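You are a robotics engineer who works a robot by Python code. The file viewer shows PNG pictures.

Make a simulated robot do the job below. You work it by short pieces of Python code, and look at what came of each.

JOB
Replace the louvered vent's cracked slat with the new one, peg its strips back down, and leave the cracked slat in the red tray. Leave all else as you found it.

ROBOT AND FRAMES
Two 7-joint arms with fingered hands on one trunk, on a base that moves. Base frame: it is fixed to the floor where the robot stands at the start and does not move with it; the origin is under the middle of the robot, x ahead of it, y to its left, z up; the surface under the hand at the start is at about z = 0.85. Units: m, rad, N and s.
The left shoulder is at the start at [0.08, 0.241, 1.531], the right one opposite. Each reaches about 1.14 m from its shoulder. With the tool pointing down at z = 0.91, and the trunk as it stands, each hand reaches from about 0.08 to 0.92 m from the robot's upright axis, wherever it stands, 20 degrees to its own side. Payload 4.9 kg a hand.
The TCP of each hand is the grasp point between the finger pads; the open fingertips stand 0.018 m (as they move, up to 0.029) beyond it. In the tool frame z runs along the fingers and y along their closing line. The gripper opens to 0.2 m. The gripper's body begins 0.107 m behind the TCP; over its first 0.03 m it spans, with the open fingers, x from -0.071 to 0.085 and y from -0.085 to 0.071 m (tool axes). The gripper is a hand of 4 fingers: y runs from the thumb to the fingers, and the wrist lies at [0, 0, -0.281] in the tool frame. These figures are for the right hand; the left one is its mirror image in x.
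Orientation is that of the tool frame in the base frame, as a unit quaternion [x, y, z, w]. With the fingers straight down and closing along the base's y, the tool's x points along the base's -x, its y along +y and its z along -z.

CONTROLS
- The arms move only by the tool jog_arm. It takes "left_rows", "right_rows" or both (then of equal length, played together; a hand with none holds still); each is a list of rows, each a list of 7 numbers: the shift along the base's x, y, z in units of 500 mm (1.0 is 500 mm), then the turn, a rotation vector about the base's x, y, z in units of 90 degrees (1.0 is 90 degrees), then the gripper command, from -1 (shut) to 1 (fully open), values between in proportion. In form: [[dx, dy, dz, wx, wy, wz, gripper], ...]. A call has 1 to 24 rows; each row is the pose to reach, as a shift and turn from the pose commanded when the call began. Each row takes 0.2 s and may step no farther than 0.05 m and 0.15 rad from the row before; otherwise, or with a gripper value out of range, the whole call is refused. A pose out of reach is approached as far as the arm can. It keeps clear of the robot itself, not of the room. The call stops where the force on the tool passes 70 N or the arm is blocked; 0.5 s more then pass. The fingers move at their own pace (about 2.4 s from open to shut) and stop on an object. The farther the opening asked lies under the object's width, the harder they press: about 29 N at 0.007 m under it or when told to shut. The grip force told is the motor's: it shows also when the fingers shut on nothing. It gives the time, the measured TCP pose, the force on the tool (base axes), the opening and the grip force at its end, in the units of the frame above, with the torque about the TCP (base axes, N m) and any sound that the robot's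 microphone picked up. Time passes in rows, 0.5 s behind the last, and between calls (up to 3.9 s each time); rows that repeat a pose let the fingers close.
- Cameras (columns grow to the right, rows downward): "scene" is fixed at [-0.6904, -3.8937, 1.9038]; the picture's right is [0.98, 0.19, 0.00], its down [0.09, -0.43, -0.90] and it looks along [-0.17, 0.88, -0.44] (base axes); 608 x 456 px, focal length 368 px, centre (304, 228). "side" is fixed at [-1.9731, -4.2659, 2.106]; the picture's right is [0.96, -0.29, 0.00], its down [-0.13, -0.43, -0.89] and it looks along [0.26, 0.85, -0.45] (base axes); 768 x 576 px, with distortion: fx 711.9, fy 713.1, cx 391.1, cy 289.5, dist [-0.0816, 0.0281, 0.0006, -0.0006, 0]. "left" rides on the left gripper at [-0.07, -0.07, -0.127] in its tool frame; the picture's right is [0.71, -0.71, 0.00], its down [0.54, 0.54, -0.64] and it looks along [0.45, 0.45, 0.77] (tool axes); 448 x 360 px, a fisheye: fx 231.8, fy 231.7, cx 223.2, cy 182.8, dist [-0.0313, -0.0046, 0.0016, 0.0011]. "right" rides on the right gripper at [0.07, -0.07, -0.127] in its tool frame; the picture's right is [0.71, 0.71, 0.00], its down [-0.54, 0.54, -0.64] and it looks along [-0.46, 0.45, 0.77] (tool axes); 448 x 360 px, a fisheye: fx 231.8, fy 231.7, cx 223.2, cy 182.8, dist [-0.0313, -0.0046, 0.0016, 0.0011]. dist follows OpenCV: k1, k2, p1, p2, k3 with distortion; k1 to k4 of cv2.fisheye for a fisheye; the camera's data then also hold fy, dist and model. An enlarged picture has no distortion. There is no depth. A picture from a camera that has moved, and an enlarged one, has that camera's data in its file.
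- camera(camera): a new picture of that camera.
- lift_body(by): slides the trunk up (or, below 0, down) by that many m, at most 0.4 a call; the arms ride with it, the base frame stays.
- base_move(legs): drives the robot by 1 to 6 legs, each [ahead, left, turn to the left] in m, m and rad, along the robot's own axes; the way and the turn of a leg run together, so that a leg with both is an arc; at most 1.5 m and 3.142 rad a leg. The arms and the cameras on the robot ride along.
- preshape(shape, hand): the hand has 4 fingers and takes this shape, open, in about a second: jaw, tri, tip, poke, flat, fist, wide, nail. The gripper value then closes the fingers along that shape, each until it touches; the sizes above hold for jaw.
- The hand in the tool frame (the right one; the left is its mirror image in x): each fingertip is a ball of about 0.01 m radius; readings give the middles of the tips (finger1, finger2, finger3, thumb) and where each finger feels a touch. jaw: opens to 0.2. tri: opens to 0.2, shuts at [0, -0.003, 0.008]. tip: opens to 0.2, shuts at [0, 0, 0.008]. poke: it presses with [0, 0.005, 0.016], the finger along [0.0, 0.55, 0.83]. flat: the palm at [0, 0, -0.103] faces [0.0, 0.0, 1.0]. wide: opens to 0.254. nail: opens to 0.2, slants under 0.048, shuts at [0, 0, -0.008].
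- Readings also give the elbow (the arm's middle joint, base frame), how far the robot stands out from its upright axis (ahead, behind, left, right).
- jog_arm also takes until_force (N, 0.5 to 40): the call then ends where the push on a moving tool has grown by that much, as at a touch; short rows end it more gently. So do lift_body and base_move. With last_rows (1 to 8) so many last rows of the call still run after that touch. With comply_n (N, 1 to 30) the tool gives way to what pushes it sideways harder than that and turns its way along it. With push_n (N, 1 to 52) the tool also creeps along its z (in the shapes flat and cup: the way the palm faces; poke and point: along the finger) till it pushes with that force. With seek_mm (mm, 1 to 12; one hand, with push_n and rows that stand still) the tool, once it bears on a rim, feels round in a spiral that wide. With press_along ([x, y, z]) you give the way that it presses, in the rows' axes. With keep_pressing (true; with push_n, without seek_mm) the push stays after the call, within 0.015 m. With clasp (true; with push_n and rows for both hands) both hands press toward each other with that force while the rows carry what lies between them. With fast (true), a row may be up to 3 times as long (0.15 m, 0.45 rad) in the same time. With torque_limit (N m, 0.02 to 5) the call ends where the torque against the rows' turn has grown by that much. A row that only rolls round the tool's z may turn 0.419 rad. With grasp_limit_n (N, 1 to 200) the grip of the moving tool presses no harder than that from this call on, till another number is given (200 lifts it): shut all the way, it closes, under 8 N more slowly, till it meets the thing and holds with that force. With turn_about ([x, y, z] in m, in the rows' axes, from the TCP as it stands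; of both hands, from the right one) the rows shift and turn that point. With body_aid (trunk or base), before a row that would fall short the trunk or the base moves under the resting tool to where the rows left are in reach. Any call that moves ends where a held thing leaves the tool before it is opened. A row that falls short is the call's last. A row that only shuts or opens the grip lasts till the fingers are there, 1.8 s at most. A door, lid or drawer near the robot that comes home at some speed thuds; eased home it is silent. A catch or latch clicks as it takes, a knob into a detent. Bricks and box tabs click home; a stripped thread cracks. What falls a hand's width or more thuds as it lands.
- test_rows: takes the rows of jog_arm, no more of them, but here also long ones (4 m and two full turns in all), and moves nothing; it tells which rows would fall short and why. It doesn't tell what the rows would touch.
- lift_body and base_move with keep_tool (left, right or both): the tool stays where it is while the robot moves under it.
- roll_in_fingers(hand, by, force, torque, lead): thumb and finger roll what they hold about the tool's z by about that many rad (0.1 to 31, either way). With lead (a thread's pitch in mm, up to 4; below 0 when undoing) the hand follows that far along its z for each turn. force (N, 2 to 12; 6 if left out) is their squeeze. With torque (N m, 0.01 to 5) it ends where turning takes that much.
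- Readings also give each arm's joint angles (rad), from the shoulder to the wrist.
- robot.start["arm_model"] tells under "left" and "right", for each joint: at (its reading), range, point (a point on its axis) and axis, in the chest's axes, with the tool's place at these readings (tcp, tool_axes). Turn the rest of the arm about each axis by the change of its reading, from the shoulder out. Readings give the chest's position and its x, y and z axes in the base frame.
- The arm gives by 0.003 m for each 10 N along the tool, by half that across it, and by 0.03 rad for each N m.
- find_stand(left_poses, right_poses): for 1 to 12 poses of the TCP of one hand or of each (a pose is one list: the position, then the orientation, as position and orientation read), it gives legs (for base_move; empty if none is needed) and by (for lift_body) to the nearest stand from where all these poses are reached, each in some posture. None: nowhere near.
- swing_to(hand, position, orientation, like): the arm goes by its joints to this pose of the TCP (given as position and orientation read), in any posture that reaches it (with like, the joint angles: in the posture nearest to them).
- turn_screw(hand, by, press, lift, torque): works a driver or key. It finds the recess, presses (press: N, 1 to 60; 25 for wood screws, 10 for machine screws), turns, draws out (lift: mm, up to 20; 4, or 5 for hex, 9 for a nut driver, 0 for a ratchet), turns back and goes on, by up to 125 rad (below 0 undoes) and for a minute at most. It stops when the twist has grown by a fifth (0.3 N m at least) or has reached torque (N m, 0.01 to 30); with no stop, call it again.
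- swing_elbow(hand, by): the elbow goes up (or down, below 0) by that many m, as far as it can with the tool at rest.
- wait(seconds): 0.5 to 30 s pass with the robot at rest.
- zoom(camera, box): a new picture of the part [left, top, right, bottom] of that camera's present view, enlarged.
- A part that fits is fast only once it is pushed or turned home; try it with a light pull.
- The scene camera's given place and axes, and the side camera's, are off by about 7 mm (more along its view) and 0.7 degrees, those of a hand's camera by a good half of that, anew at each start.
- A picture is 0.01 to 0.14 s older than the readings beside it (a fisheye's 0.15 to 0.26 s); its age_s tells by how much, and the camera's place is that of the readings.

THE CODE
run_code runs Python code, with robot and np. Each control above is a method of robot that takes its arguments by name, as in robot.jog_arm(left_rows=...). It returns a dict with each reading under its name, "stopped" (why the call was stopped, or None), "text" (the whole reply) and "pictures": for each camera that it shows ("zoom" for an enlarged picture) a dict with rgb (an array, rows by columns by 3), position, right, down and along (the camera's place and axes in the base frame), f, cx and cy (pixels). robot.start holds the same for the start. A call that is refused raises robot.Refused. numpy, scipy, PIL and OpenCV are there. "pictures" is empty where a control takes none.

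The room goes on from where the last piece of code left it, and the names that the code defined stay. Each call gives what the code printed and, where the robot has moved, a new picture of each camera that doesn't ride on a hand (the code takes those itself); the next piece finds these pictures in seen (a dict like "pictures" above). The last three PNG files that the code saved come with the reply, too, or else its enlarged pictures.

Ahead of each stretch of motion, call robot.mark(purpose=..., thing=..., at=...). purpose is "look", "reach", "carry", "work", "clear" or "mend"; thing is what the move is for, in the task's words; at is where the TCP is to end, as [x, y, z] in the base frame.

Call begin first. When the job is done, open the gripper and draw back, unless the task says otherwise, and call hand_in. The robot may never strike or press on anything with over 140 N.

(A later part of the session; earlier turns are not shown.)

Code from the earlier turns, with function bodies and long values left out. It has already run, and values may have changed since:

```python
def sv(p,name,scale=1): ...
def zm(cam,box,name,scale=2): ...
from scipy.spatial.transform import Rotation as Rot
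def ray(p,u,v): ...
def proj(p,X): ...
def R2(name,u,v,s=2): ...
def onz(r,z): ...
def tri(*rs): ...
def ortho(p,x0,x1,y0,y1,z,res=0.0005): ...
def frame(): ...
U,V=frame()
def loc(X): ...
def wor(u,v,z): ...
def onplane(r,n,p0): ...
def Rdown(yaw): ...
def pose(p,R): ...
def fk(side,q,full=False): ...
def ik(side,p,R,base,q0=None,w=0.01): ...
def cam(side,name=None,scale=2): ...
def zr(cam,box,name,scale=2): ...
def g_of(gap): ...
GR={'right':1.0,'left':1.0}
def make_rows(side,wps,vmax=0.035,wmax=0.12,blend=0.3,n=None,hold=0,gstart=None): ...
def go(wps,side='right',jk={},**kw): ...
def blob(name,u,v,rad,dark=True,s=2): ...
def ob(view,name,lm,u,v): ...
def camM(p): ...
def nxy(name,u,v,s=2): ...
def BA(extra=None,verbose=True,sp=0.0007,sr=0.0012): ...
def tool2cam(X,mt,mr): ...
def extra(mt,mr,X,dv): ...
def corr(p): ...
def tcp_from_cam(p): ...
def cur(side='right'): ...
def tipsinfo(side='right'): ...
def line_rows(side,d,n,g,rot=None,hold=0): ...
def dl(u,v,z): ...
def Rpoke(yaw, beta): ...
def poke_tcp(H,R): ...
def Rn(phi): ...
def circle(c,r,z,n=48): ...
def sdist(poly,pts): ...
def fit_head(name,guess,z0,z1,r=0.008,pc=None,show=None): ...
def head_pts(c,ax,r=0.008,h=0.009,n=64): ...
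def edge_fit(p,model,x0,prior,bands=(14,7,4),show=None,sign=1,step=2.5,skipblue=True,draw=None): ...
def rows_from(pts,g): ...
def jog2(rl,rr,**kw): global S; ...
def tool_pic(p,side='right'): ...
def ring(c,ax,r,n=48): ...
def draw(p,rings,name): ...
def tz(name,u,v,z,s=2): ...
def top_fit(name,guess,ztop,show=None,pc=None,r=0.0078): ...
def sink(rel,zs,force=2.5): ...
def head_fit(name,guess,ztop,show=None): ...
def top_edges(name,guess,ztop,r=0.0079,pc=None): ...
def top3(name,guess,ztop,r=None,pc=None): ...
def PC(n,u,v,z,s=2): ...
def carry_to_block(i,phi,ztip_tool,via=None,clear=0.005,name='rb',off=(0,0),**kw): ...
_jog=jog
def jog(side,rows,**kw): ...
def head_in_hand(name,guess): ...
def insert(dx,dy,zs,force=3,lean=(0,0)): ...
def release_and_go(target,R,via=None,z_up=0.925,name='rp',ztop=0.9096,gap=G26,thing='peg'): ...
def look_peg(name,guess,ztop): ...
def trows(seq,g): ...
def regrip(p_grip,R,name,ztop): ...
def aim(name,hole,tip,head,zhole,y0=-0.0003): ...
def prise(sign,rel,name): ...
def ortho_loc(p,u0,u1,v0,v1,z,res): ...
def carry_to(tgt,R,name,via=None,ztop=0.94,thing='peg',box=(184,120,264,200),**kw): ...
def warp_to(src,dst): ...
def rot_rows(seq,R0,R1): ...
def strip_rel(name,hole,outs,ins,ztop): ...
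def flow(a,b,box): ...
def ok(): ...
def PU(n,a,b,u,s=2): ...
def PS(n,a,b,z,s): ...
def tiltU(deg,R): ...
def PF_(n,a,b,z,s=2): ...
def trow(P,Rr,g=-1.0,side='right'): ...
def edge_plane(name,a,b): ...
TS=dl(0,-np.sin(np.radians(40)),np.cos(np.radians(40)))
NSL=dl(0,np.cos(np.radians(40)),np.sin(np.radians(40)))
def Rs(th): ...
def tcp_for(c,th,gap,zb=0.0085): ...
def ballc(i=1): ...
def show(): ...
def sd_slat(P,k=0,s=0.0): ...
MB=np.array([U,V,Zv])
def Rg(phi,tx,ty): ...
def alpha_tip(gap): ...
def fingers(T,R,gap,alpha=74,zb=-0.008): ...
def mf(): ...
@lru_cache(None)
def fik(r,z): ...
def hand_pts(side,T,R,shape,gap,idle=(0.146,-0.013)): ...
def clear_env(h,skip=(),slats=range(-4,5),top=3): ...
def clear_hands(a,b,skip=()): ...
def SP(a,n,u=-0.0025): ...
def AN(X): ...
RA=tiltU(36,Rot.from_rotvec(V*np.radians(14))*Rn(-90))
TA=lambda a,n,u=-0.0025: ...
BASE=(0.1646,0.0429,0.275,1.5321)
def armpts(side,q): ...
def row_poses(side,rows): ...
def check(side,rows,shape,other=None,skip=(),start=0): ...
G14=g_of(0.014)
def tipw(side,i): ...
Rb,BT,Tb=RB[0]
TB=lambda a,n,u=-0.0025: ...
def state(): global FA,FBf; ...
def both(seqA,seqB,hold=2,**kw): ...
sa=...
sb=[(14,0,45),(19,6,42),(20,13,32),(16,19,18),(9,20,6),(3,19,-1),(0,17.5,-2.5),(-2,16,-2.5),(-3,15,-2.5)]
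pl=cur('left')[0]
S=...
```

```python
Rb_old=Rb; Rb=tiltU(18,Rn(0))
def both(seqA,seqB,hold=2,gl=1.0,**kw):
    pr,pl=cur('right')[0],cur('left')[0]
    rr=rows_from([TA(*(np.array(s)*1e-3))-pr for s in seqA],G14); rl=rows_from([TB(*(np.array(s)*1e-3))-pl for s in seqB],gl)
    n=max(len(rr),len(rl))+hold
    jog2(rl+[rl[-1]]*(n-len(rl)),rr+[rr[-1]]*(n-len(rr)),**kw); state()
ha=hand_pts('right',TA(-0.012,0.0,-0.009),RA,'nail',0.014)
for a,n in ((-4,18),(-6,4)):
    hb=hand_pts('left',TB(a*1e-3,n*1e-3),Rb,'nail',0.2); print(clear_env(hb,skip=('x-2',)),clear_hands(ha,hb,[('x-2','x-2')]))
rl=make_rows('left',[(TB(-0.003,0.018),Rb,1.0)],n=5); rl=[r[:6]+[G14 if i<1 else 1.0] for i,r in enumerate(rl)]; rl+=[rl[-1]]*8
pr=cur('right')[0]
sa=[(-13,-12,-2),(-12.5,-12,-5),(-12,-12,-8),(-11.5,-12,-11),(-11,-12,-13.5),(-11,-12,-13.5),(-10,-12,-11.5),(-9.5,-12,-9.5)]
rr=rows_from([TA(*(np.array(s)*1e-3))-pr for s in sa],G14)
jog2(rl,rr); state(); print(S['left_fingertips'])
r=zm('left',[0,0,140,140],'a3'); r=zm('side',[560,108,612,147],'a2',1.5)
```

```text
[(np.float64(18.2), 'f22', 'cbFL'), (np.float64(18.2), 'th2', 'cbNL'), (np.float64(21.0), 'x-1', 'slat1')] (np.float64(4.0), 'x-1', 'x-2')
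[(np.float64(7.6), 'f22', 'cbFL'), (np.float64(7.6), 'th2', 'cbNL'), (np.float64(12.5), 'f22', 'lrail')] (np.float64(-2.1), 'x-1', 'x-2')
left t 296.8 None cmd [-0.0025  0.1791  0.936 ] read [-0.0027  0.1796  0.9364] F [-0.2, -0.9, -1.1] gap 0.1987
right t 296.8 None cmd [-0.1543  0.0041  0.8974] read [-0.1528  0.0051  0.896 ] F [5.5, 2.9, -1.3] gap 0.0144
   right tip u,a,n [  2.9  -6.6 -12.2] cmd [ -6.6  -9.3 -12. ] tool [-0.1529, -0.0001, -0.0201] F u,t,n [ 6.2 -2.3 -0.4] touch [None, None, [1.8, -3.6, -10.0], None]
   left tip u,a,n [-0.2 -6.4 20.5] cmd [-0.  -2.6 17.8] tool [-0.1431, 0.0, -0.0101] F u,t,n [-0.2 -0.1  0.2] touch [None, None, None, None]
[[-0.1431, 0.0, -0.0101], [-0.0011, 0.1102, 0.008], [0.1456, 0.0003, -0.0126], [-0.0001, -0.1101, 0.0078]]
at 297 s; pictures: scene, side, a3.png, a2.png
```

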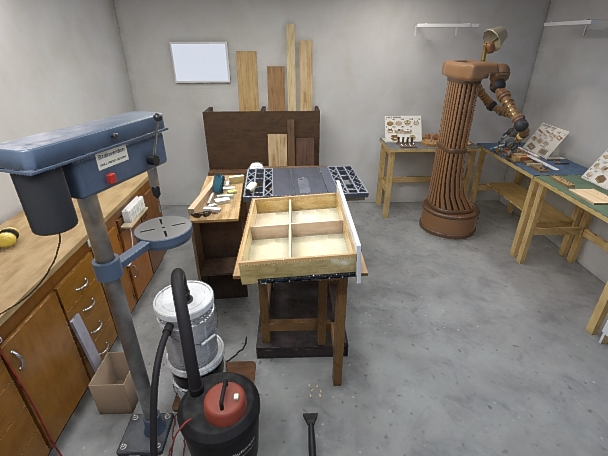

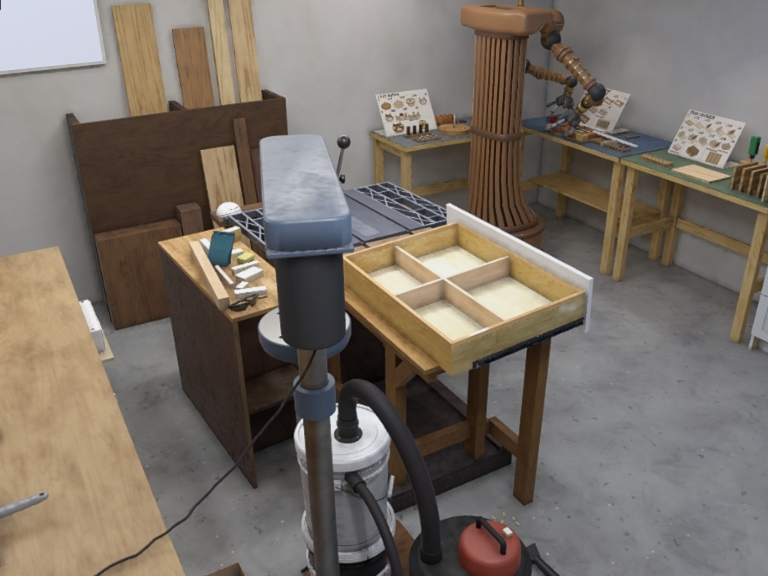

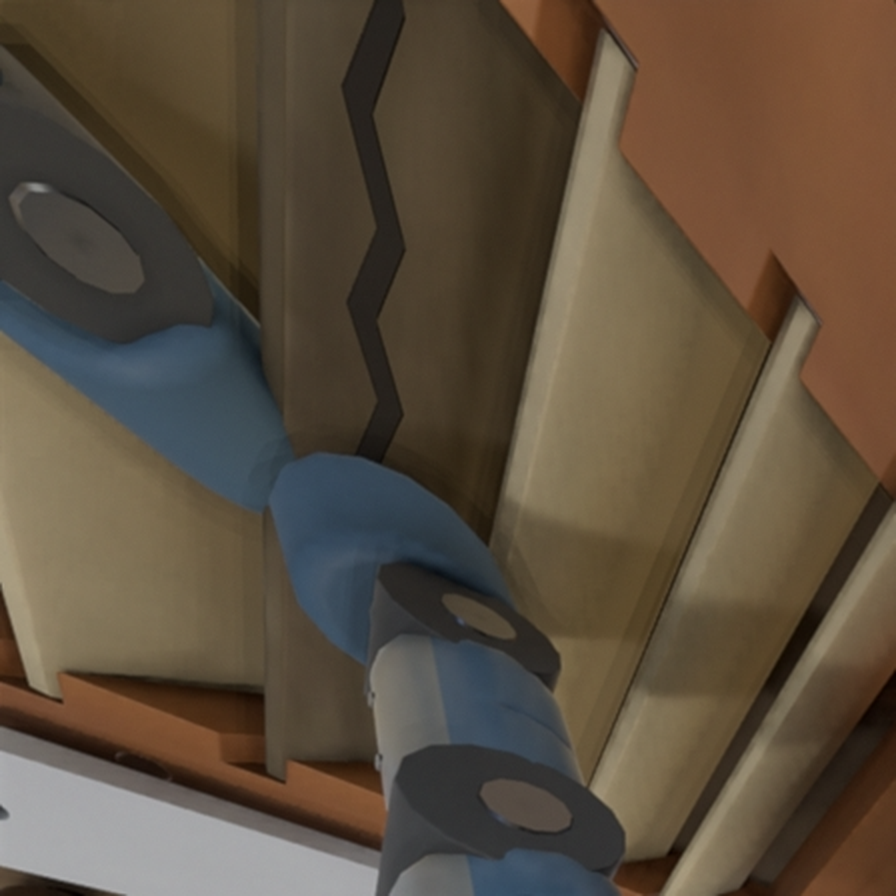

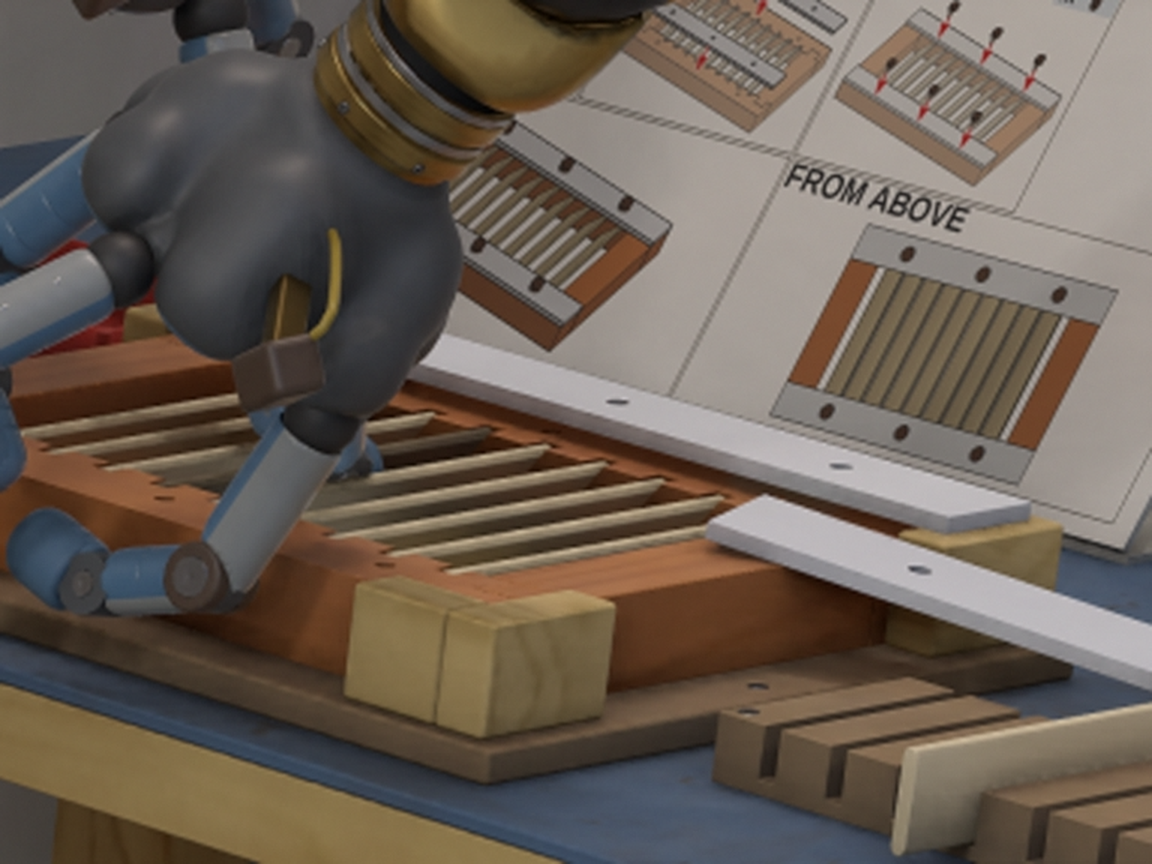

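```python
def Fs(side):
    F=np.array(S.get(side+'_mean force',S[side+'_ft_force'])); return np.array([F@U,F@TS,F@NSL])
def stepA(du,dt,dn,n=2,hold=3):
    d=(U*du+TS*dt+NSL*dn)*1e-3
    _jog('right',rows_from([d*(k+1)/n for k in range(n)]+[d]*hold,G14),quiet=True); state()
robot.mark(purpose='work',thing='cracked slat',at=[float(x) for x in TA(0.04,-0.010)])
stepA(3.0,-1.0,10,n=4)
r=zm('left',[0,0,140,140],'a3')
```

```text
right tip u,a,n [  3.9  -5.2 -11. ] cmd [ -3.6 -10.3  -2. ] tool [-0.1515, -0.001, -0.0195] F u,t,n [ 1.4 -0.4 -7.1] touch [None, None, [2.1, -3.7, -8.4], None]
   left tip u,a,n [-0.3 -6.  20.2] cmd [-0.  -2.6 17.8] tool [-0.1431, 0.0, -0.0101] F u,t,n [ 0.2 -0.1 -0.2] touch [None, None, None, None]
at 299 s; pictures: scene, side, a3.png
```

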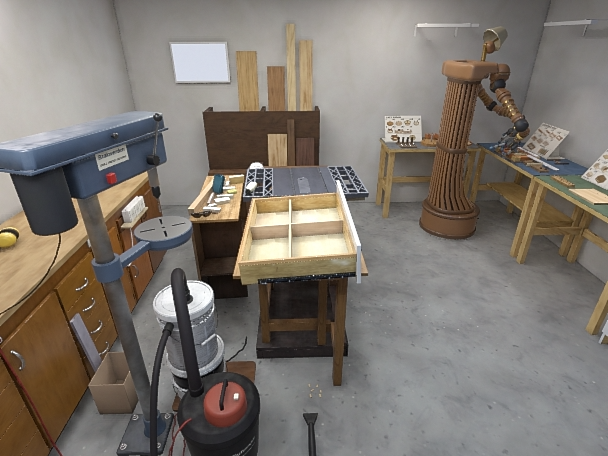

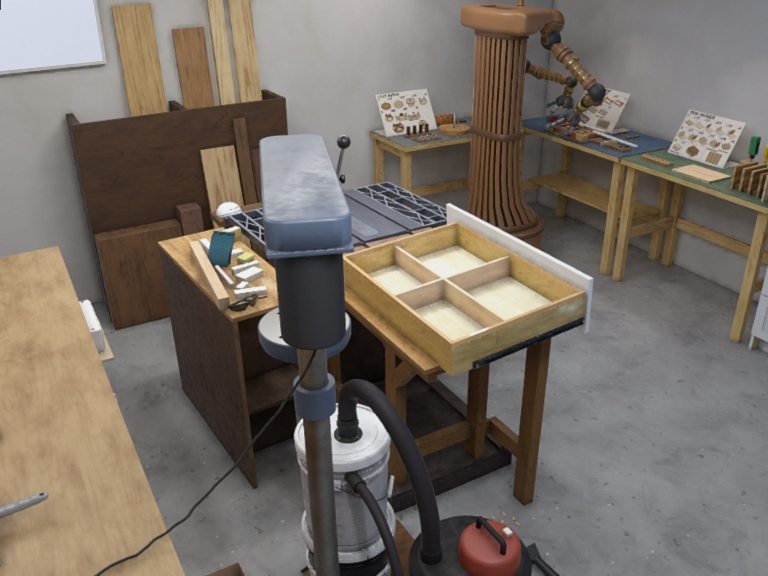

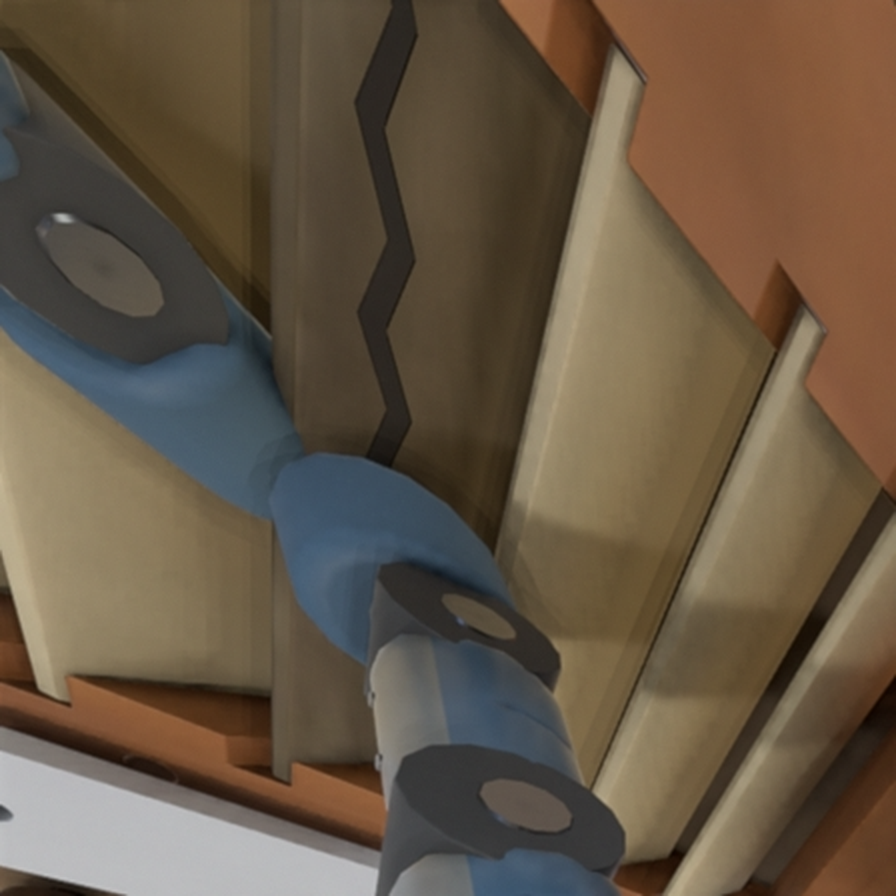

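```python
def step2(dA,dB,n=2,hold=3,g=1.0):
    f=lambda d:(U*d[0]+TS*d[1]+NSL*d[2])*1e-3
    mk=lambda d,g:rows_from([f(d)*(k+1)/n for k in range(n)]+[f(d)]*hold,g)
    jog2(mk(dB,g),mk(dA,G14)); state()
pr,pl=cur('right')[0],cur('left')[0]
f=lambda d:(U*d[0]+TS*d[1]+NSL*d[2])*1e-3
rl=rows_from([f(d) for d in [(1.5,0.7,-4),(2,1.2,-8),(2,1.8,-11),(2,2.8,-13.5),(2,3.5,-15.5)]+[(2,3.5,-15.5)]*3],1.0)
rr=rows_from([f(d) for d in [(0.3,0,0),(0.6,0,0),(0.8,0,0),(0.8,0,0.5),(0.8,0,1)]+[(0.8,0,1)]*3],G14)
jog2(rl,rr); state()
r=zm('left',[0,0,140,140],'a3'); r=zm('right',[90,200,190,300],'a1')
```

```text
left t 300.8 None cmd [-0.0005  0.165   0.9287] read [-0.0004  0.1663  0.93  ] F [-2.3, 8.1, 6.7] gap 0.1988
right t 300.8 None cmd [-0.1505  0.0131  0.9037] read [-0.1506  0.0102  0.901 ] F [0.2, -7.1, -6.8] gap 0.0144
   right tip u,a,n [  5.5  -5.5 -11.3] cmd [ -2.8 -10.3  -1. ] tool [-0.1534, -0.0002, -0.0203] F u,t,n [-1.1 -0.3 -9.1] touch [None, None, [3.0, -2.9, -7.7], None]
   left tip u,a,n [ 2.6 -3.4  8.1] cmd [2.  0.9 2.3] tool [-0.1411, 0.0004, -0.0081] F u,t,n [-0.4  1.5 10.3] touch [[2.2, -4.0, 0.9], None, None, None]
at 301 s; pictures: scene, side, a3.png, a1.png
```

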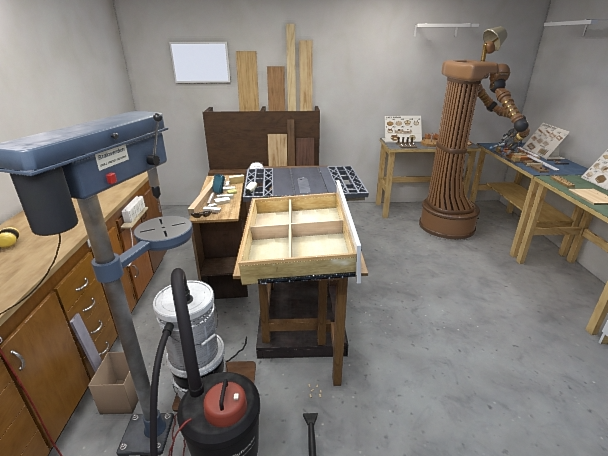

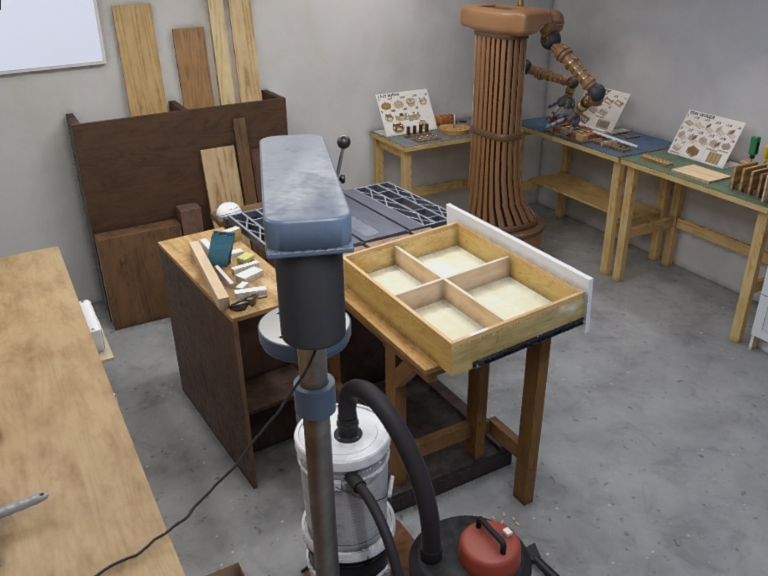

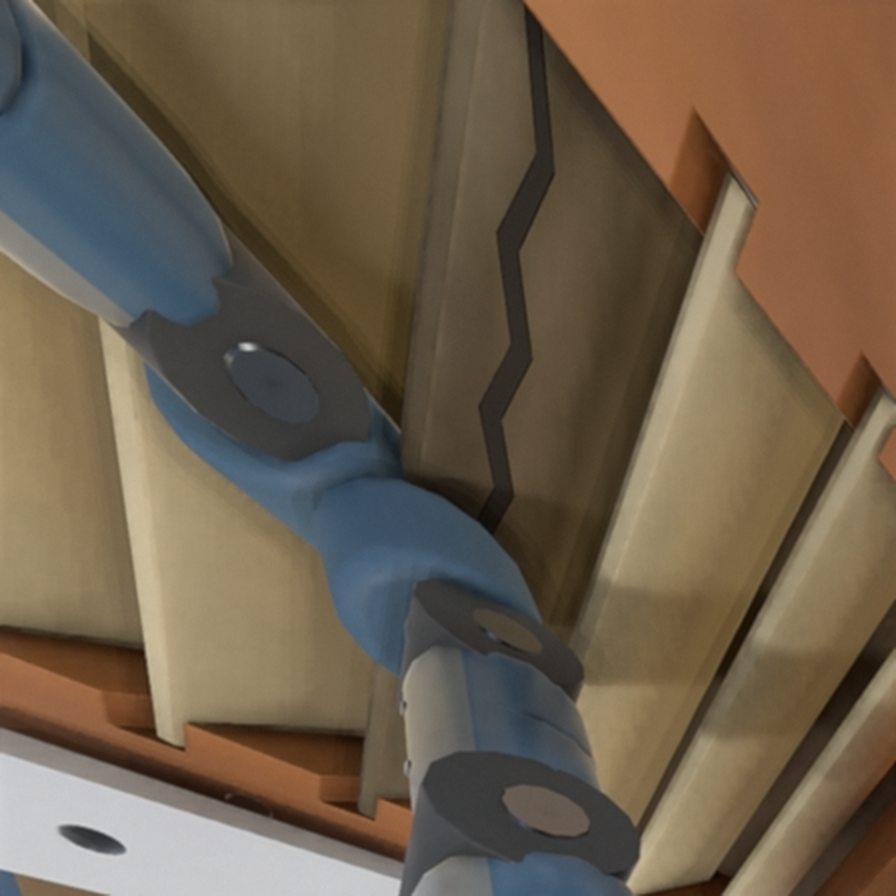

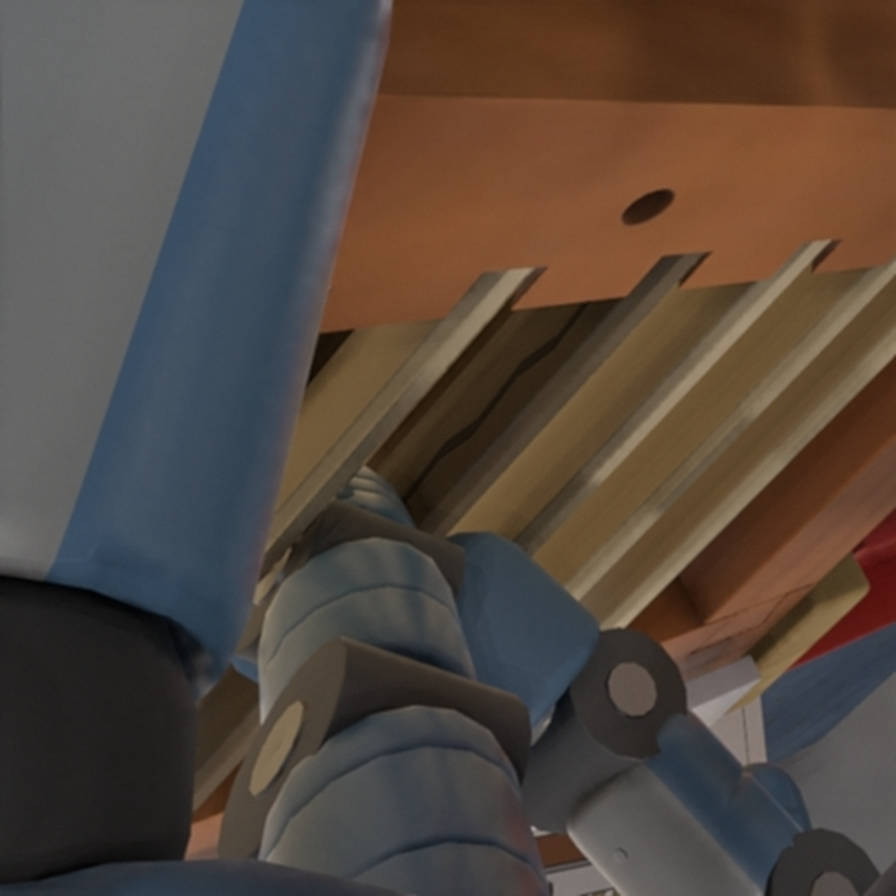

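```python
step2((-0.6,5,0),(0,5,0),n=4,hold=3)
r=zm('left',[0,0,140,140],'a3'); r=zm('right',[90,200,190,300],'a1'); r=zm('side',[566,114,598,138],'a2',1.5)
```

```text
left t 302.7 None cmd [-0.0005  0.1618  0.9326] read [0.0013 0.1611 0.9323] F [1.5, 2.0, -0.1] gap 0.1988
right t 302.7 None cmd [-0.1511  0.0099  0.9075] read [-0.1515  0.0066  0.9036] F [1.1, -5.6, -7.5] gap 0.0144
   right tip u,a,n [  3.2  -3.3 -12.1] cmd [-3.4 -5.3 -1. ] tool [-0.1523, 0.0007, -0.0198] F u,t,n [-0.1 -2.6 -9.6] touch [None, None, [2.8, -0.1, -9.8], None]
   left tip u,a,n [ 6.5 22.8 -4. ] cmd [2.  5.9 2.3] tool [-0.1579, 0.0014, -0.0265] F u,t,n [ 1.7 -0.5  5.1] touch [[-0.4, 17.7, -6.6], None, None, None]
at 303 s; pictures: scene, side, a3.png, a1.png, a2.png
```

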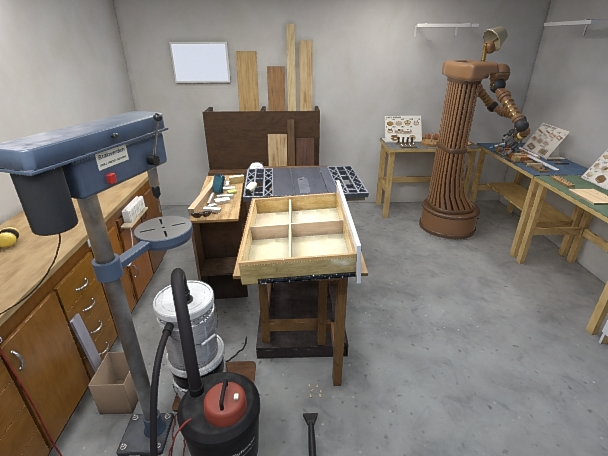

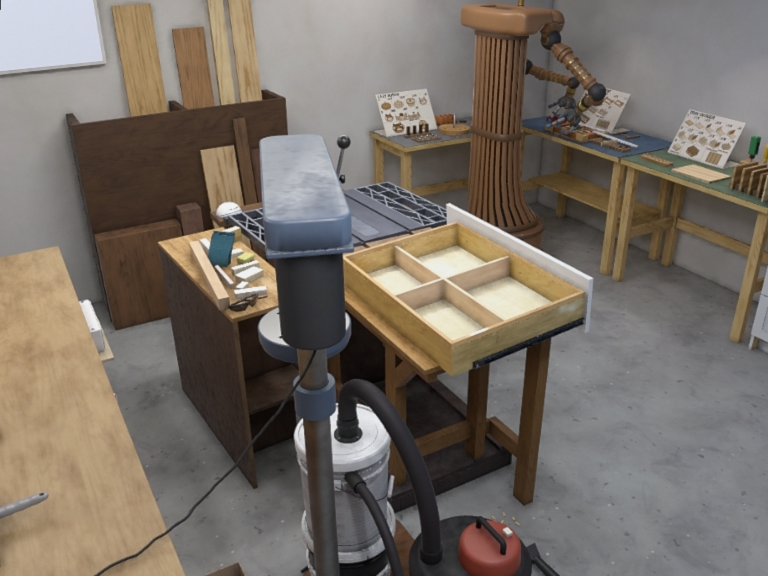

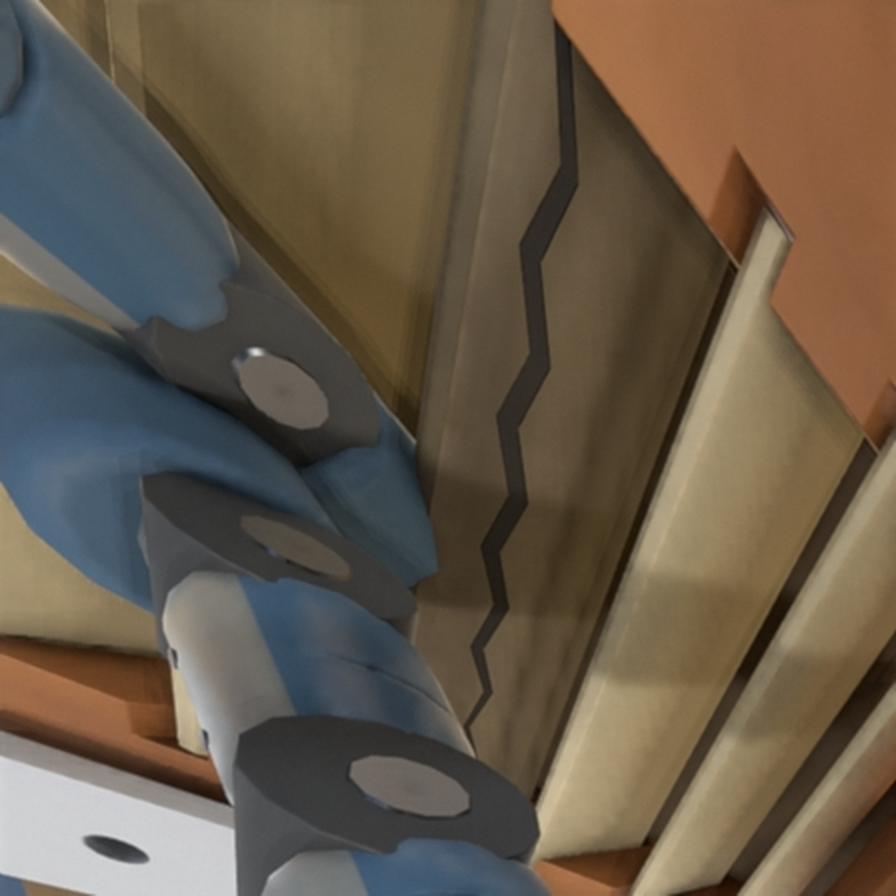

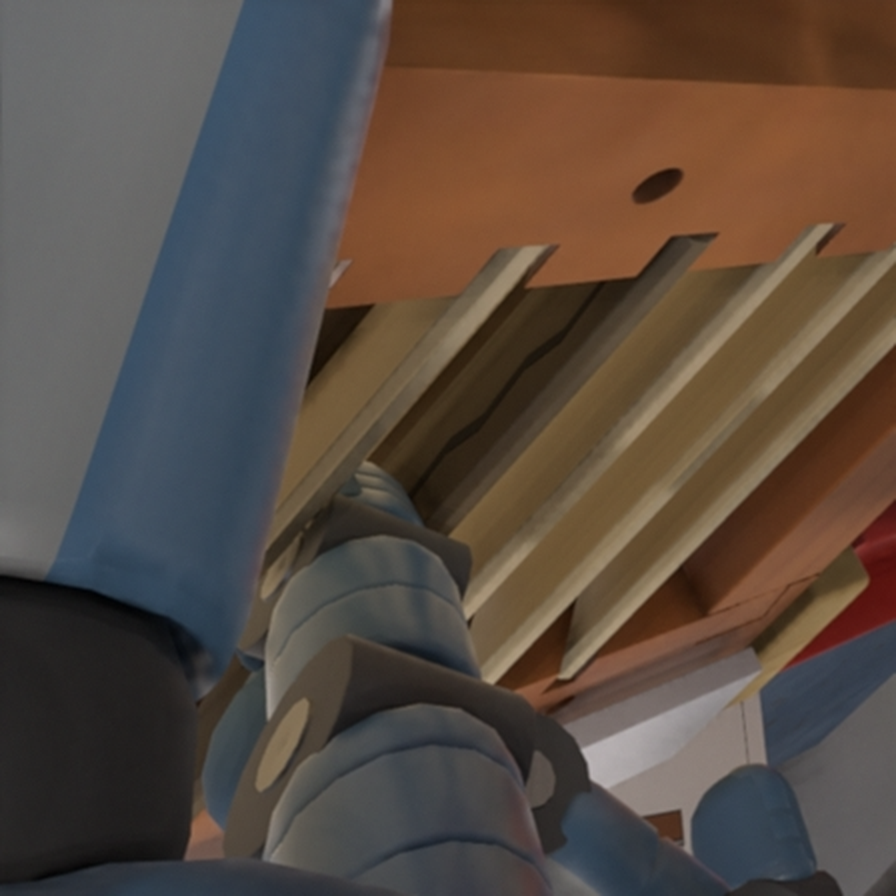

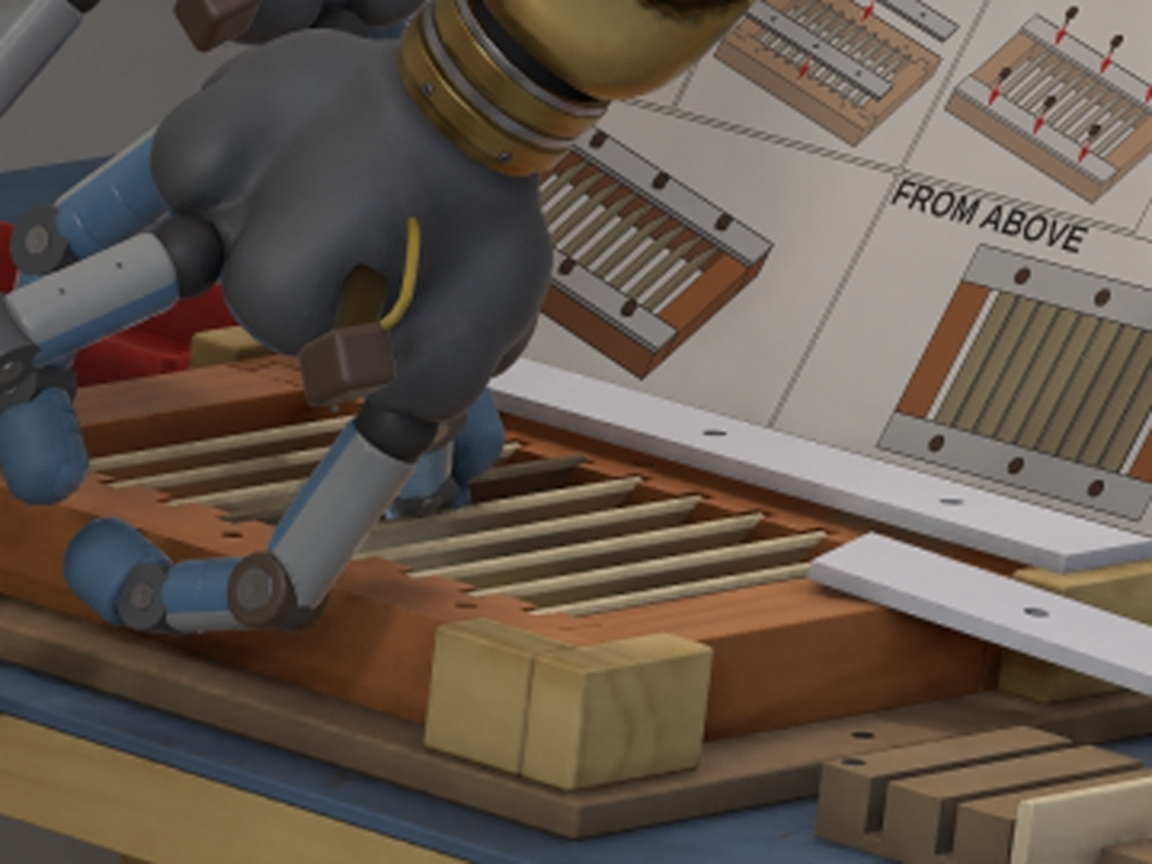

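```python
PT=np.array([0,0.0006,0.0075])
for s_ in (0,40):
  ha=hand_pts('right',TA((-5+s_)*1e-3,-0.001,-0.0063),RA,'nail',0.014,idle=(0.152,-0.02))
  for phi in (90,75,60):
    for tau,lam in ((0,0),(0,12),(8,10),(0,20),(15,0)):
        Rp=Rot.from_rotvec(V*np.radians(lam))*tiltU(-tau,Rn(phi))
        Tp=SP((-4+s_)*1e-3,0.007,0.0)-Rp.apply(PT); hb=hand_pts('left',Tp,Rp,'poke',0)
        if s_==0: print(phi,tau,lam,clear_hands(ha,hb,[('x-2','th2'),('x-1','th2')]),[(float(a),b,c) for a,b,c in clear_env(hb,skip=('th2',),top=2)])
print(MB@Rn(90).as_matrix())
Rp=Rot.from_rotvec(V*np.radians(12))*Rn(90)
q,e1,e2=ik('left',SP(-0.004,0.007,0)-Rp.apply(PT),Rp,BASE,S['left_joint angles']); print(q.round(2),e1,np.round(armpts('left',q),3)[[3,5]], np.round(armpts('right',S['right_joint angles']),3)[[3,5]])
```

```text
90 0 0 (np.float64(-5.9), 'body', 'body') [(12.9, 'th1', 'slat1'), (18.5, 'th1', 'slat0')]
90 0 12 (np.float64(3.9), 'x-1', 'f22') [(9.8, 'x+1', 'fstrip'), (12.4, 'th1', 'slat1')]
90 8 10 (np.float64(4.9), 'x-1', 'f22') [(10.1, 'th1', 'slat1'), (11.8, 'x+1', 'fstrip')]
90 0 20 (np.float64(8.5), 'x-2', 'th1') [(-0.0, 'x+1', 'fstrip'), (4.4, 'x+1', 'fstile')]
90 15 0 (np.float64(-1.5), 'x-1', 'f21') [(8.2, 'th1', 'slat1'), (19.7, 'th1', 'slat0')]
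75 0 0 (np.float64(-2.1), 'body', 'body') [(13.0, 'th1', 'slat1'), (18.3, 'th1', 'slat0')]
75 0 12 (np.float64(7.9), 'x-2', 'th1') [(11.3, 'x+1', 'fstrip'), (13.1, 'th1', 'slat1')]
75 8 10 (np.float64(9.5), 'x-2', 'th1') [(10.7, 'th1', 'slat1'), (11.4, 'x+1', 'fstrip')]
75 0 20 (np.float64(8.1), 'x-2', 'th1') [(0.8, 'x+1', 'fstrip'), (5.1, 'x+1', 'fstile')]
75 15 0 (np.float64(9.9), 'x-1', 'f22') [(8.4, 'th1', 'slat1'), (19.5, 'th1', 'slat0')]
60 0 0 (np.float64(-5.3), 'body', 'body') [(13.3, 'th1', 'slat1'), (17.6, 'th1', 'slat0')]
60 0 12 (np.float64(-0.1), 'x-0', 'x-1') [(14.0, 'th1', 'slat1'), (14.7, 'x+1', 'fstrip')]
60 8 10 (np.float64(6.0), 'x-0', 'x-1') [(11.6, 'th1', 'slat1'), (13.1, 'x+1', 'fstrip')]
60 0 20 (np.float64(-3.3), 'x-0', 'x-1') [(4.4, 'x+1', 'fstrip'), (7.2, 'x+1', 'fstile')]
60 15 0 (np.float64(10.1), 'x-2', 'th1') [(8.8, 'th1', 'slat1'), (18.9, 'th1', 'slat0')]
[[ 1.  0.  0.]
 [ 0. -1.  0.]
 [ 0.  0. -1.]]
[ 0.18  0.97 -1.7   1.43  1.19 -1.45 -0.3 ] 5.9629137814479254e-06 [[-0.081  0.407  1.275]
 [ 0.06   0.029  1.177]] [[-0.327 -0.458  1.259]
 [-0.084 -0.149  1.127]]
at 303 s; pictures: none, as the robot has not moved
```

```python
Rb=tiltU(15,Rn(0)); BT=np.array([-0.11,0,0.008])
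def state():
    for side,i,nom in (('right',2,[-0.1463,0,-0.0133]),('left',0,BT)):
        R=Rot.from_quat(S[side+'_orientation']); p=np.array(S[side+'_position']); c=tipw(side,i)
        tt=(S.get(side+'_touch') or [None]*4); pc,Rc=cur(side); cc=pc+Rc.apply(nom)
        print('  ',side,'tip u,a,n',AN(c).round(1),'cmd',AN(cc).round(1),'tool',S[side+'_fingertips'][i],'F u,t,n',Fs(side).round(1),'touch',[None if t is None else AN(p+R.apply(t)).round(1).tolist() for t in tt])
    for k in S:
        if 'sound' in k: print(k,S[k])
ha=hand_pts('right',TA(-0.005,-0.001,-0.0063),RA,'nail',0.014,idle=(0.152,-0.02))
hb=hand_pts('left',TB(0.002,0.002,0.001),Rb,'jaw',0.2); print(clear_env(hb,skip=('x-2',)),clear_hands(ha,hb,[('x-2','x-2')]))
robot.mark(purpose='mend',thing='cracked slat',at=[float(x) for x in TB(0.002,0.011,0.001)])
rl=rows_from([f(d) for d in [(0,0,6),(0,2,14),(0,6,22),(0,10,26)]],1.0)
rr=rows_from([f(d) for d in [(0,-0.7,-3),(0,-1.5,-7),(0,-2,-8),(0,-2,-8)]],G14)
pl=cur('left')[0]+f((0,10,26)); print('tip after preshape',AN(pl+cur('left')[1].apply(BT)),loc(pl+cur('left')[1].apply(BT)),loc(TB(0.002,0.02,0.001)),loc(pl))
jog2(rl,rr)
if ok():
    S=robot.preshape(shape='jaw',hand='left'); GR['left']=1.0
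    rl=make_rows('left',[(TB(0.008,0.034,0.001),Rb,1.0),(TB(0.002,0.018,0.001),Rb,1.0)],vmax=0.014,hold=2)
    check('left',rl,'jaw',ha)
    jog('left',rl,grasp_limit_n=200); state()
r=zm('left',[0,0,180,180],'a3'); r=zm('side',[566,114,598,138],'a2',1.5)
```

```text
[(np.float64(11.8), 'f22', 'fstrip'), (np.float64(15.3), 'x-1', 'slat0'), (np.float64(15.8), 'f22', 'cbFL')] (np.float64(-9.1), 'x-1', 'x-1')
tip after preshape [  2.     -17.4567  54.0119] [-0.0005  0.0731  0.9153] [0.001  0.1387 0.9446] [-0.0005  0.1752  0.9569]
left t 304.0 None cmd [-0.0005  0.1752  0.9569] read [0.     0.1739 0.9565] F [-0.3, -0.2, -0.5] gap 0.1988
right t 304.0 None cmd [-0.1511  0.0051  0.9008] read [-0.1519  0.0046  0.8997] F [-1.4, -2.8, -1.7] gap 0.0144
  least clearance [(-1.3, 4, 'x-2', 'hand x-2'), (-1.3, 5, 'x-2', 'hand x-2'), (-1.3, 6, 'x-2', 'hand x-2'), (3.4, 3, 'x-2', 'hand x-2')]
t 306.8 | stop None | cmd [0.001  0.1372 0.9433] read [0.0016 0.1362 0.9433] avg [0.0016 0.1362 0.9433] zax [-0.001  0.265] yaw -90.04 F [0.2 0.9 0.9] gap 0.1995 gf 0.0
   right tip u,a,n [  3.7  -3.6 -11.1] cmd [-3.4 -7.3 -9. ] tool [-0.1529, 0.0004, -0.0201] F u,t,n [-1.3 -0.8 -2.7] touch [None, None, [3.0, -1.8, -10.2], None]
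   left tip u,a,n [ 4.3  2.  17.2] cmd [ 3.8  2.3 17.6] tool [-0.1099, 0.0003, 0.0078] F u,t,n [-0.3  0.  -0.4] touch [None, None, None, None]
at 307 s; pictures: scene, side, a3.png, a2.png
```

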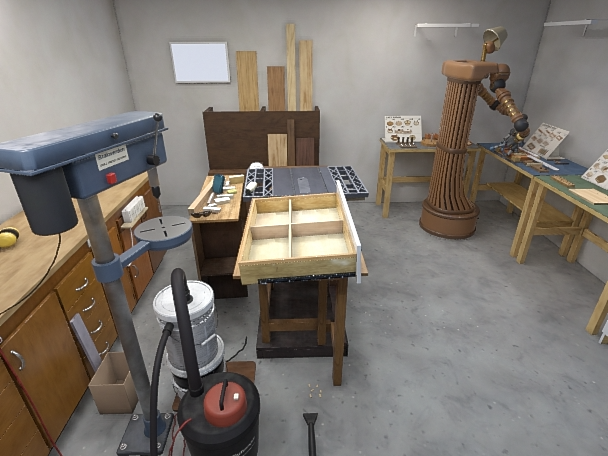

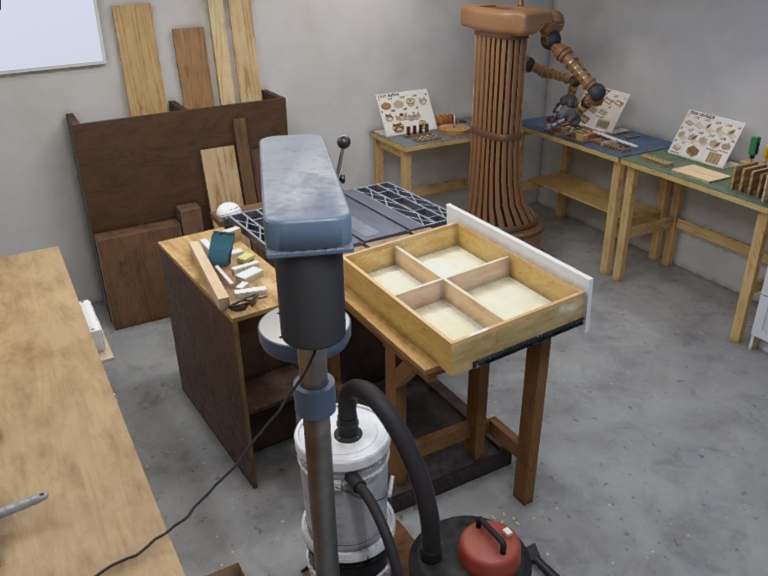

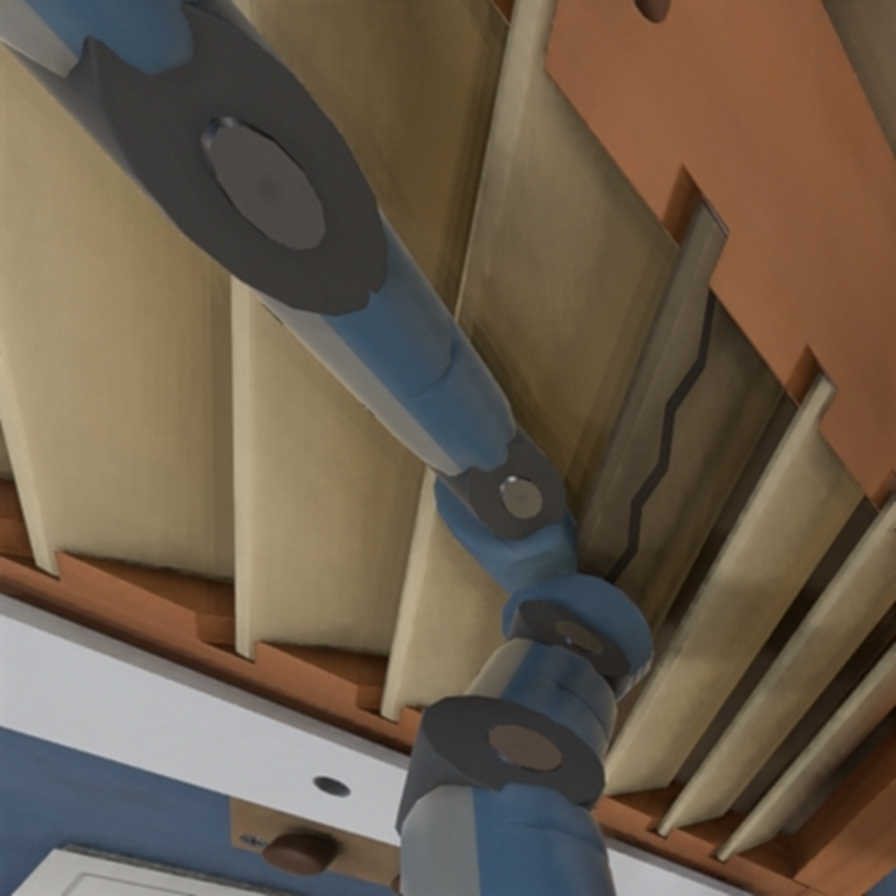

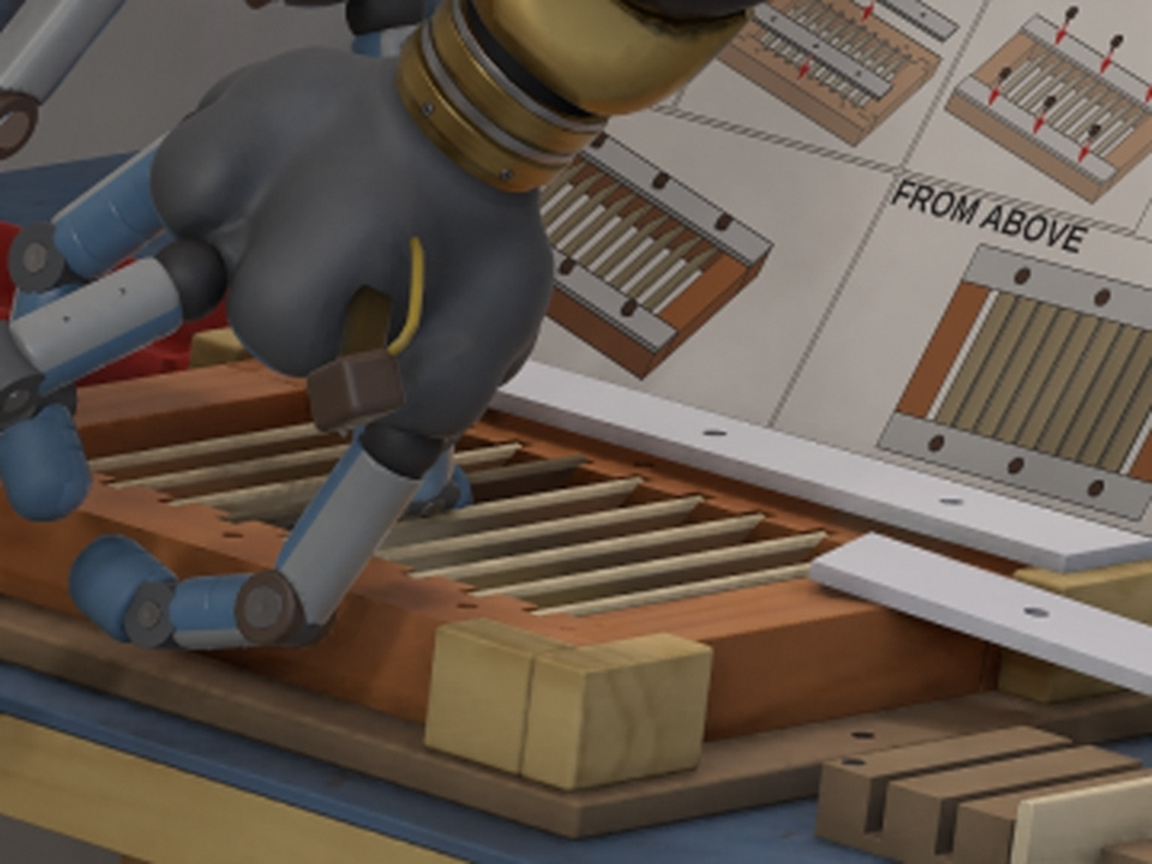

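```python
robot.mark(purpose='work',thing='cracked slat',at=[float(x) for x in TA(0.04,-0.010)])
rl=rows_from([f(d) for d in [(-0.3,-0.8,-3.5),(-0.5,-1,-6.5),(-0.5,-1,-9.5),(-0.5,-0.5,-12.5),(-0.5,0,-14.5)]+[(-0.5,0,-14.5)]*3],1.0)
rr=rows_from([f(d) for d in [(-0.3,0,0),(-0.6,0,1),(-0.6,0,4),(-0.6,0,6.5),(-0.6,0,8)]+[(-0.6,0,8)]*3],G14)
jog2(rl,rr); state()
r=zm('left',[0,0,180,180],'a3')
```

```text
left t 308.9 None cmd [0.0008 0.1256 0.934 ] read [0.0024 0.1287 0.9356] F [-1.8, 8.5, 7.8] gap 0.1994
right t 308.9 None cmd [-0.1517  0.0112  0.906 ] read [-0.1515  0.0088  0.9021] F [2.2, -7.2, -7.1] gap 0.0144
   right tip u,a,n [  3.8  -5.1 -12.6] cmd [-4.  -7.3 -1. ] tool [-0.153, -0.0012, -0.0195] F u,t,n [ 0.1 -1.2 -8.6] touch [None, None, [2.1, -2.9, -8.2], None]
   left tip u,a,n [ 4.6 -2.1 11.2] cmd [3.3 2.3 3.1] tool [-0.1042, -0.0004, 0.0098] F u,t,n [-0.2  1.2  9.5] touch [[4.1, -6.9, 1.8], None, None, None]
at 309 s; pictures: scene, side, a3.png
```

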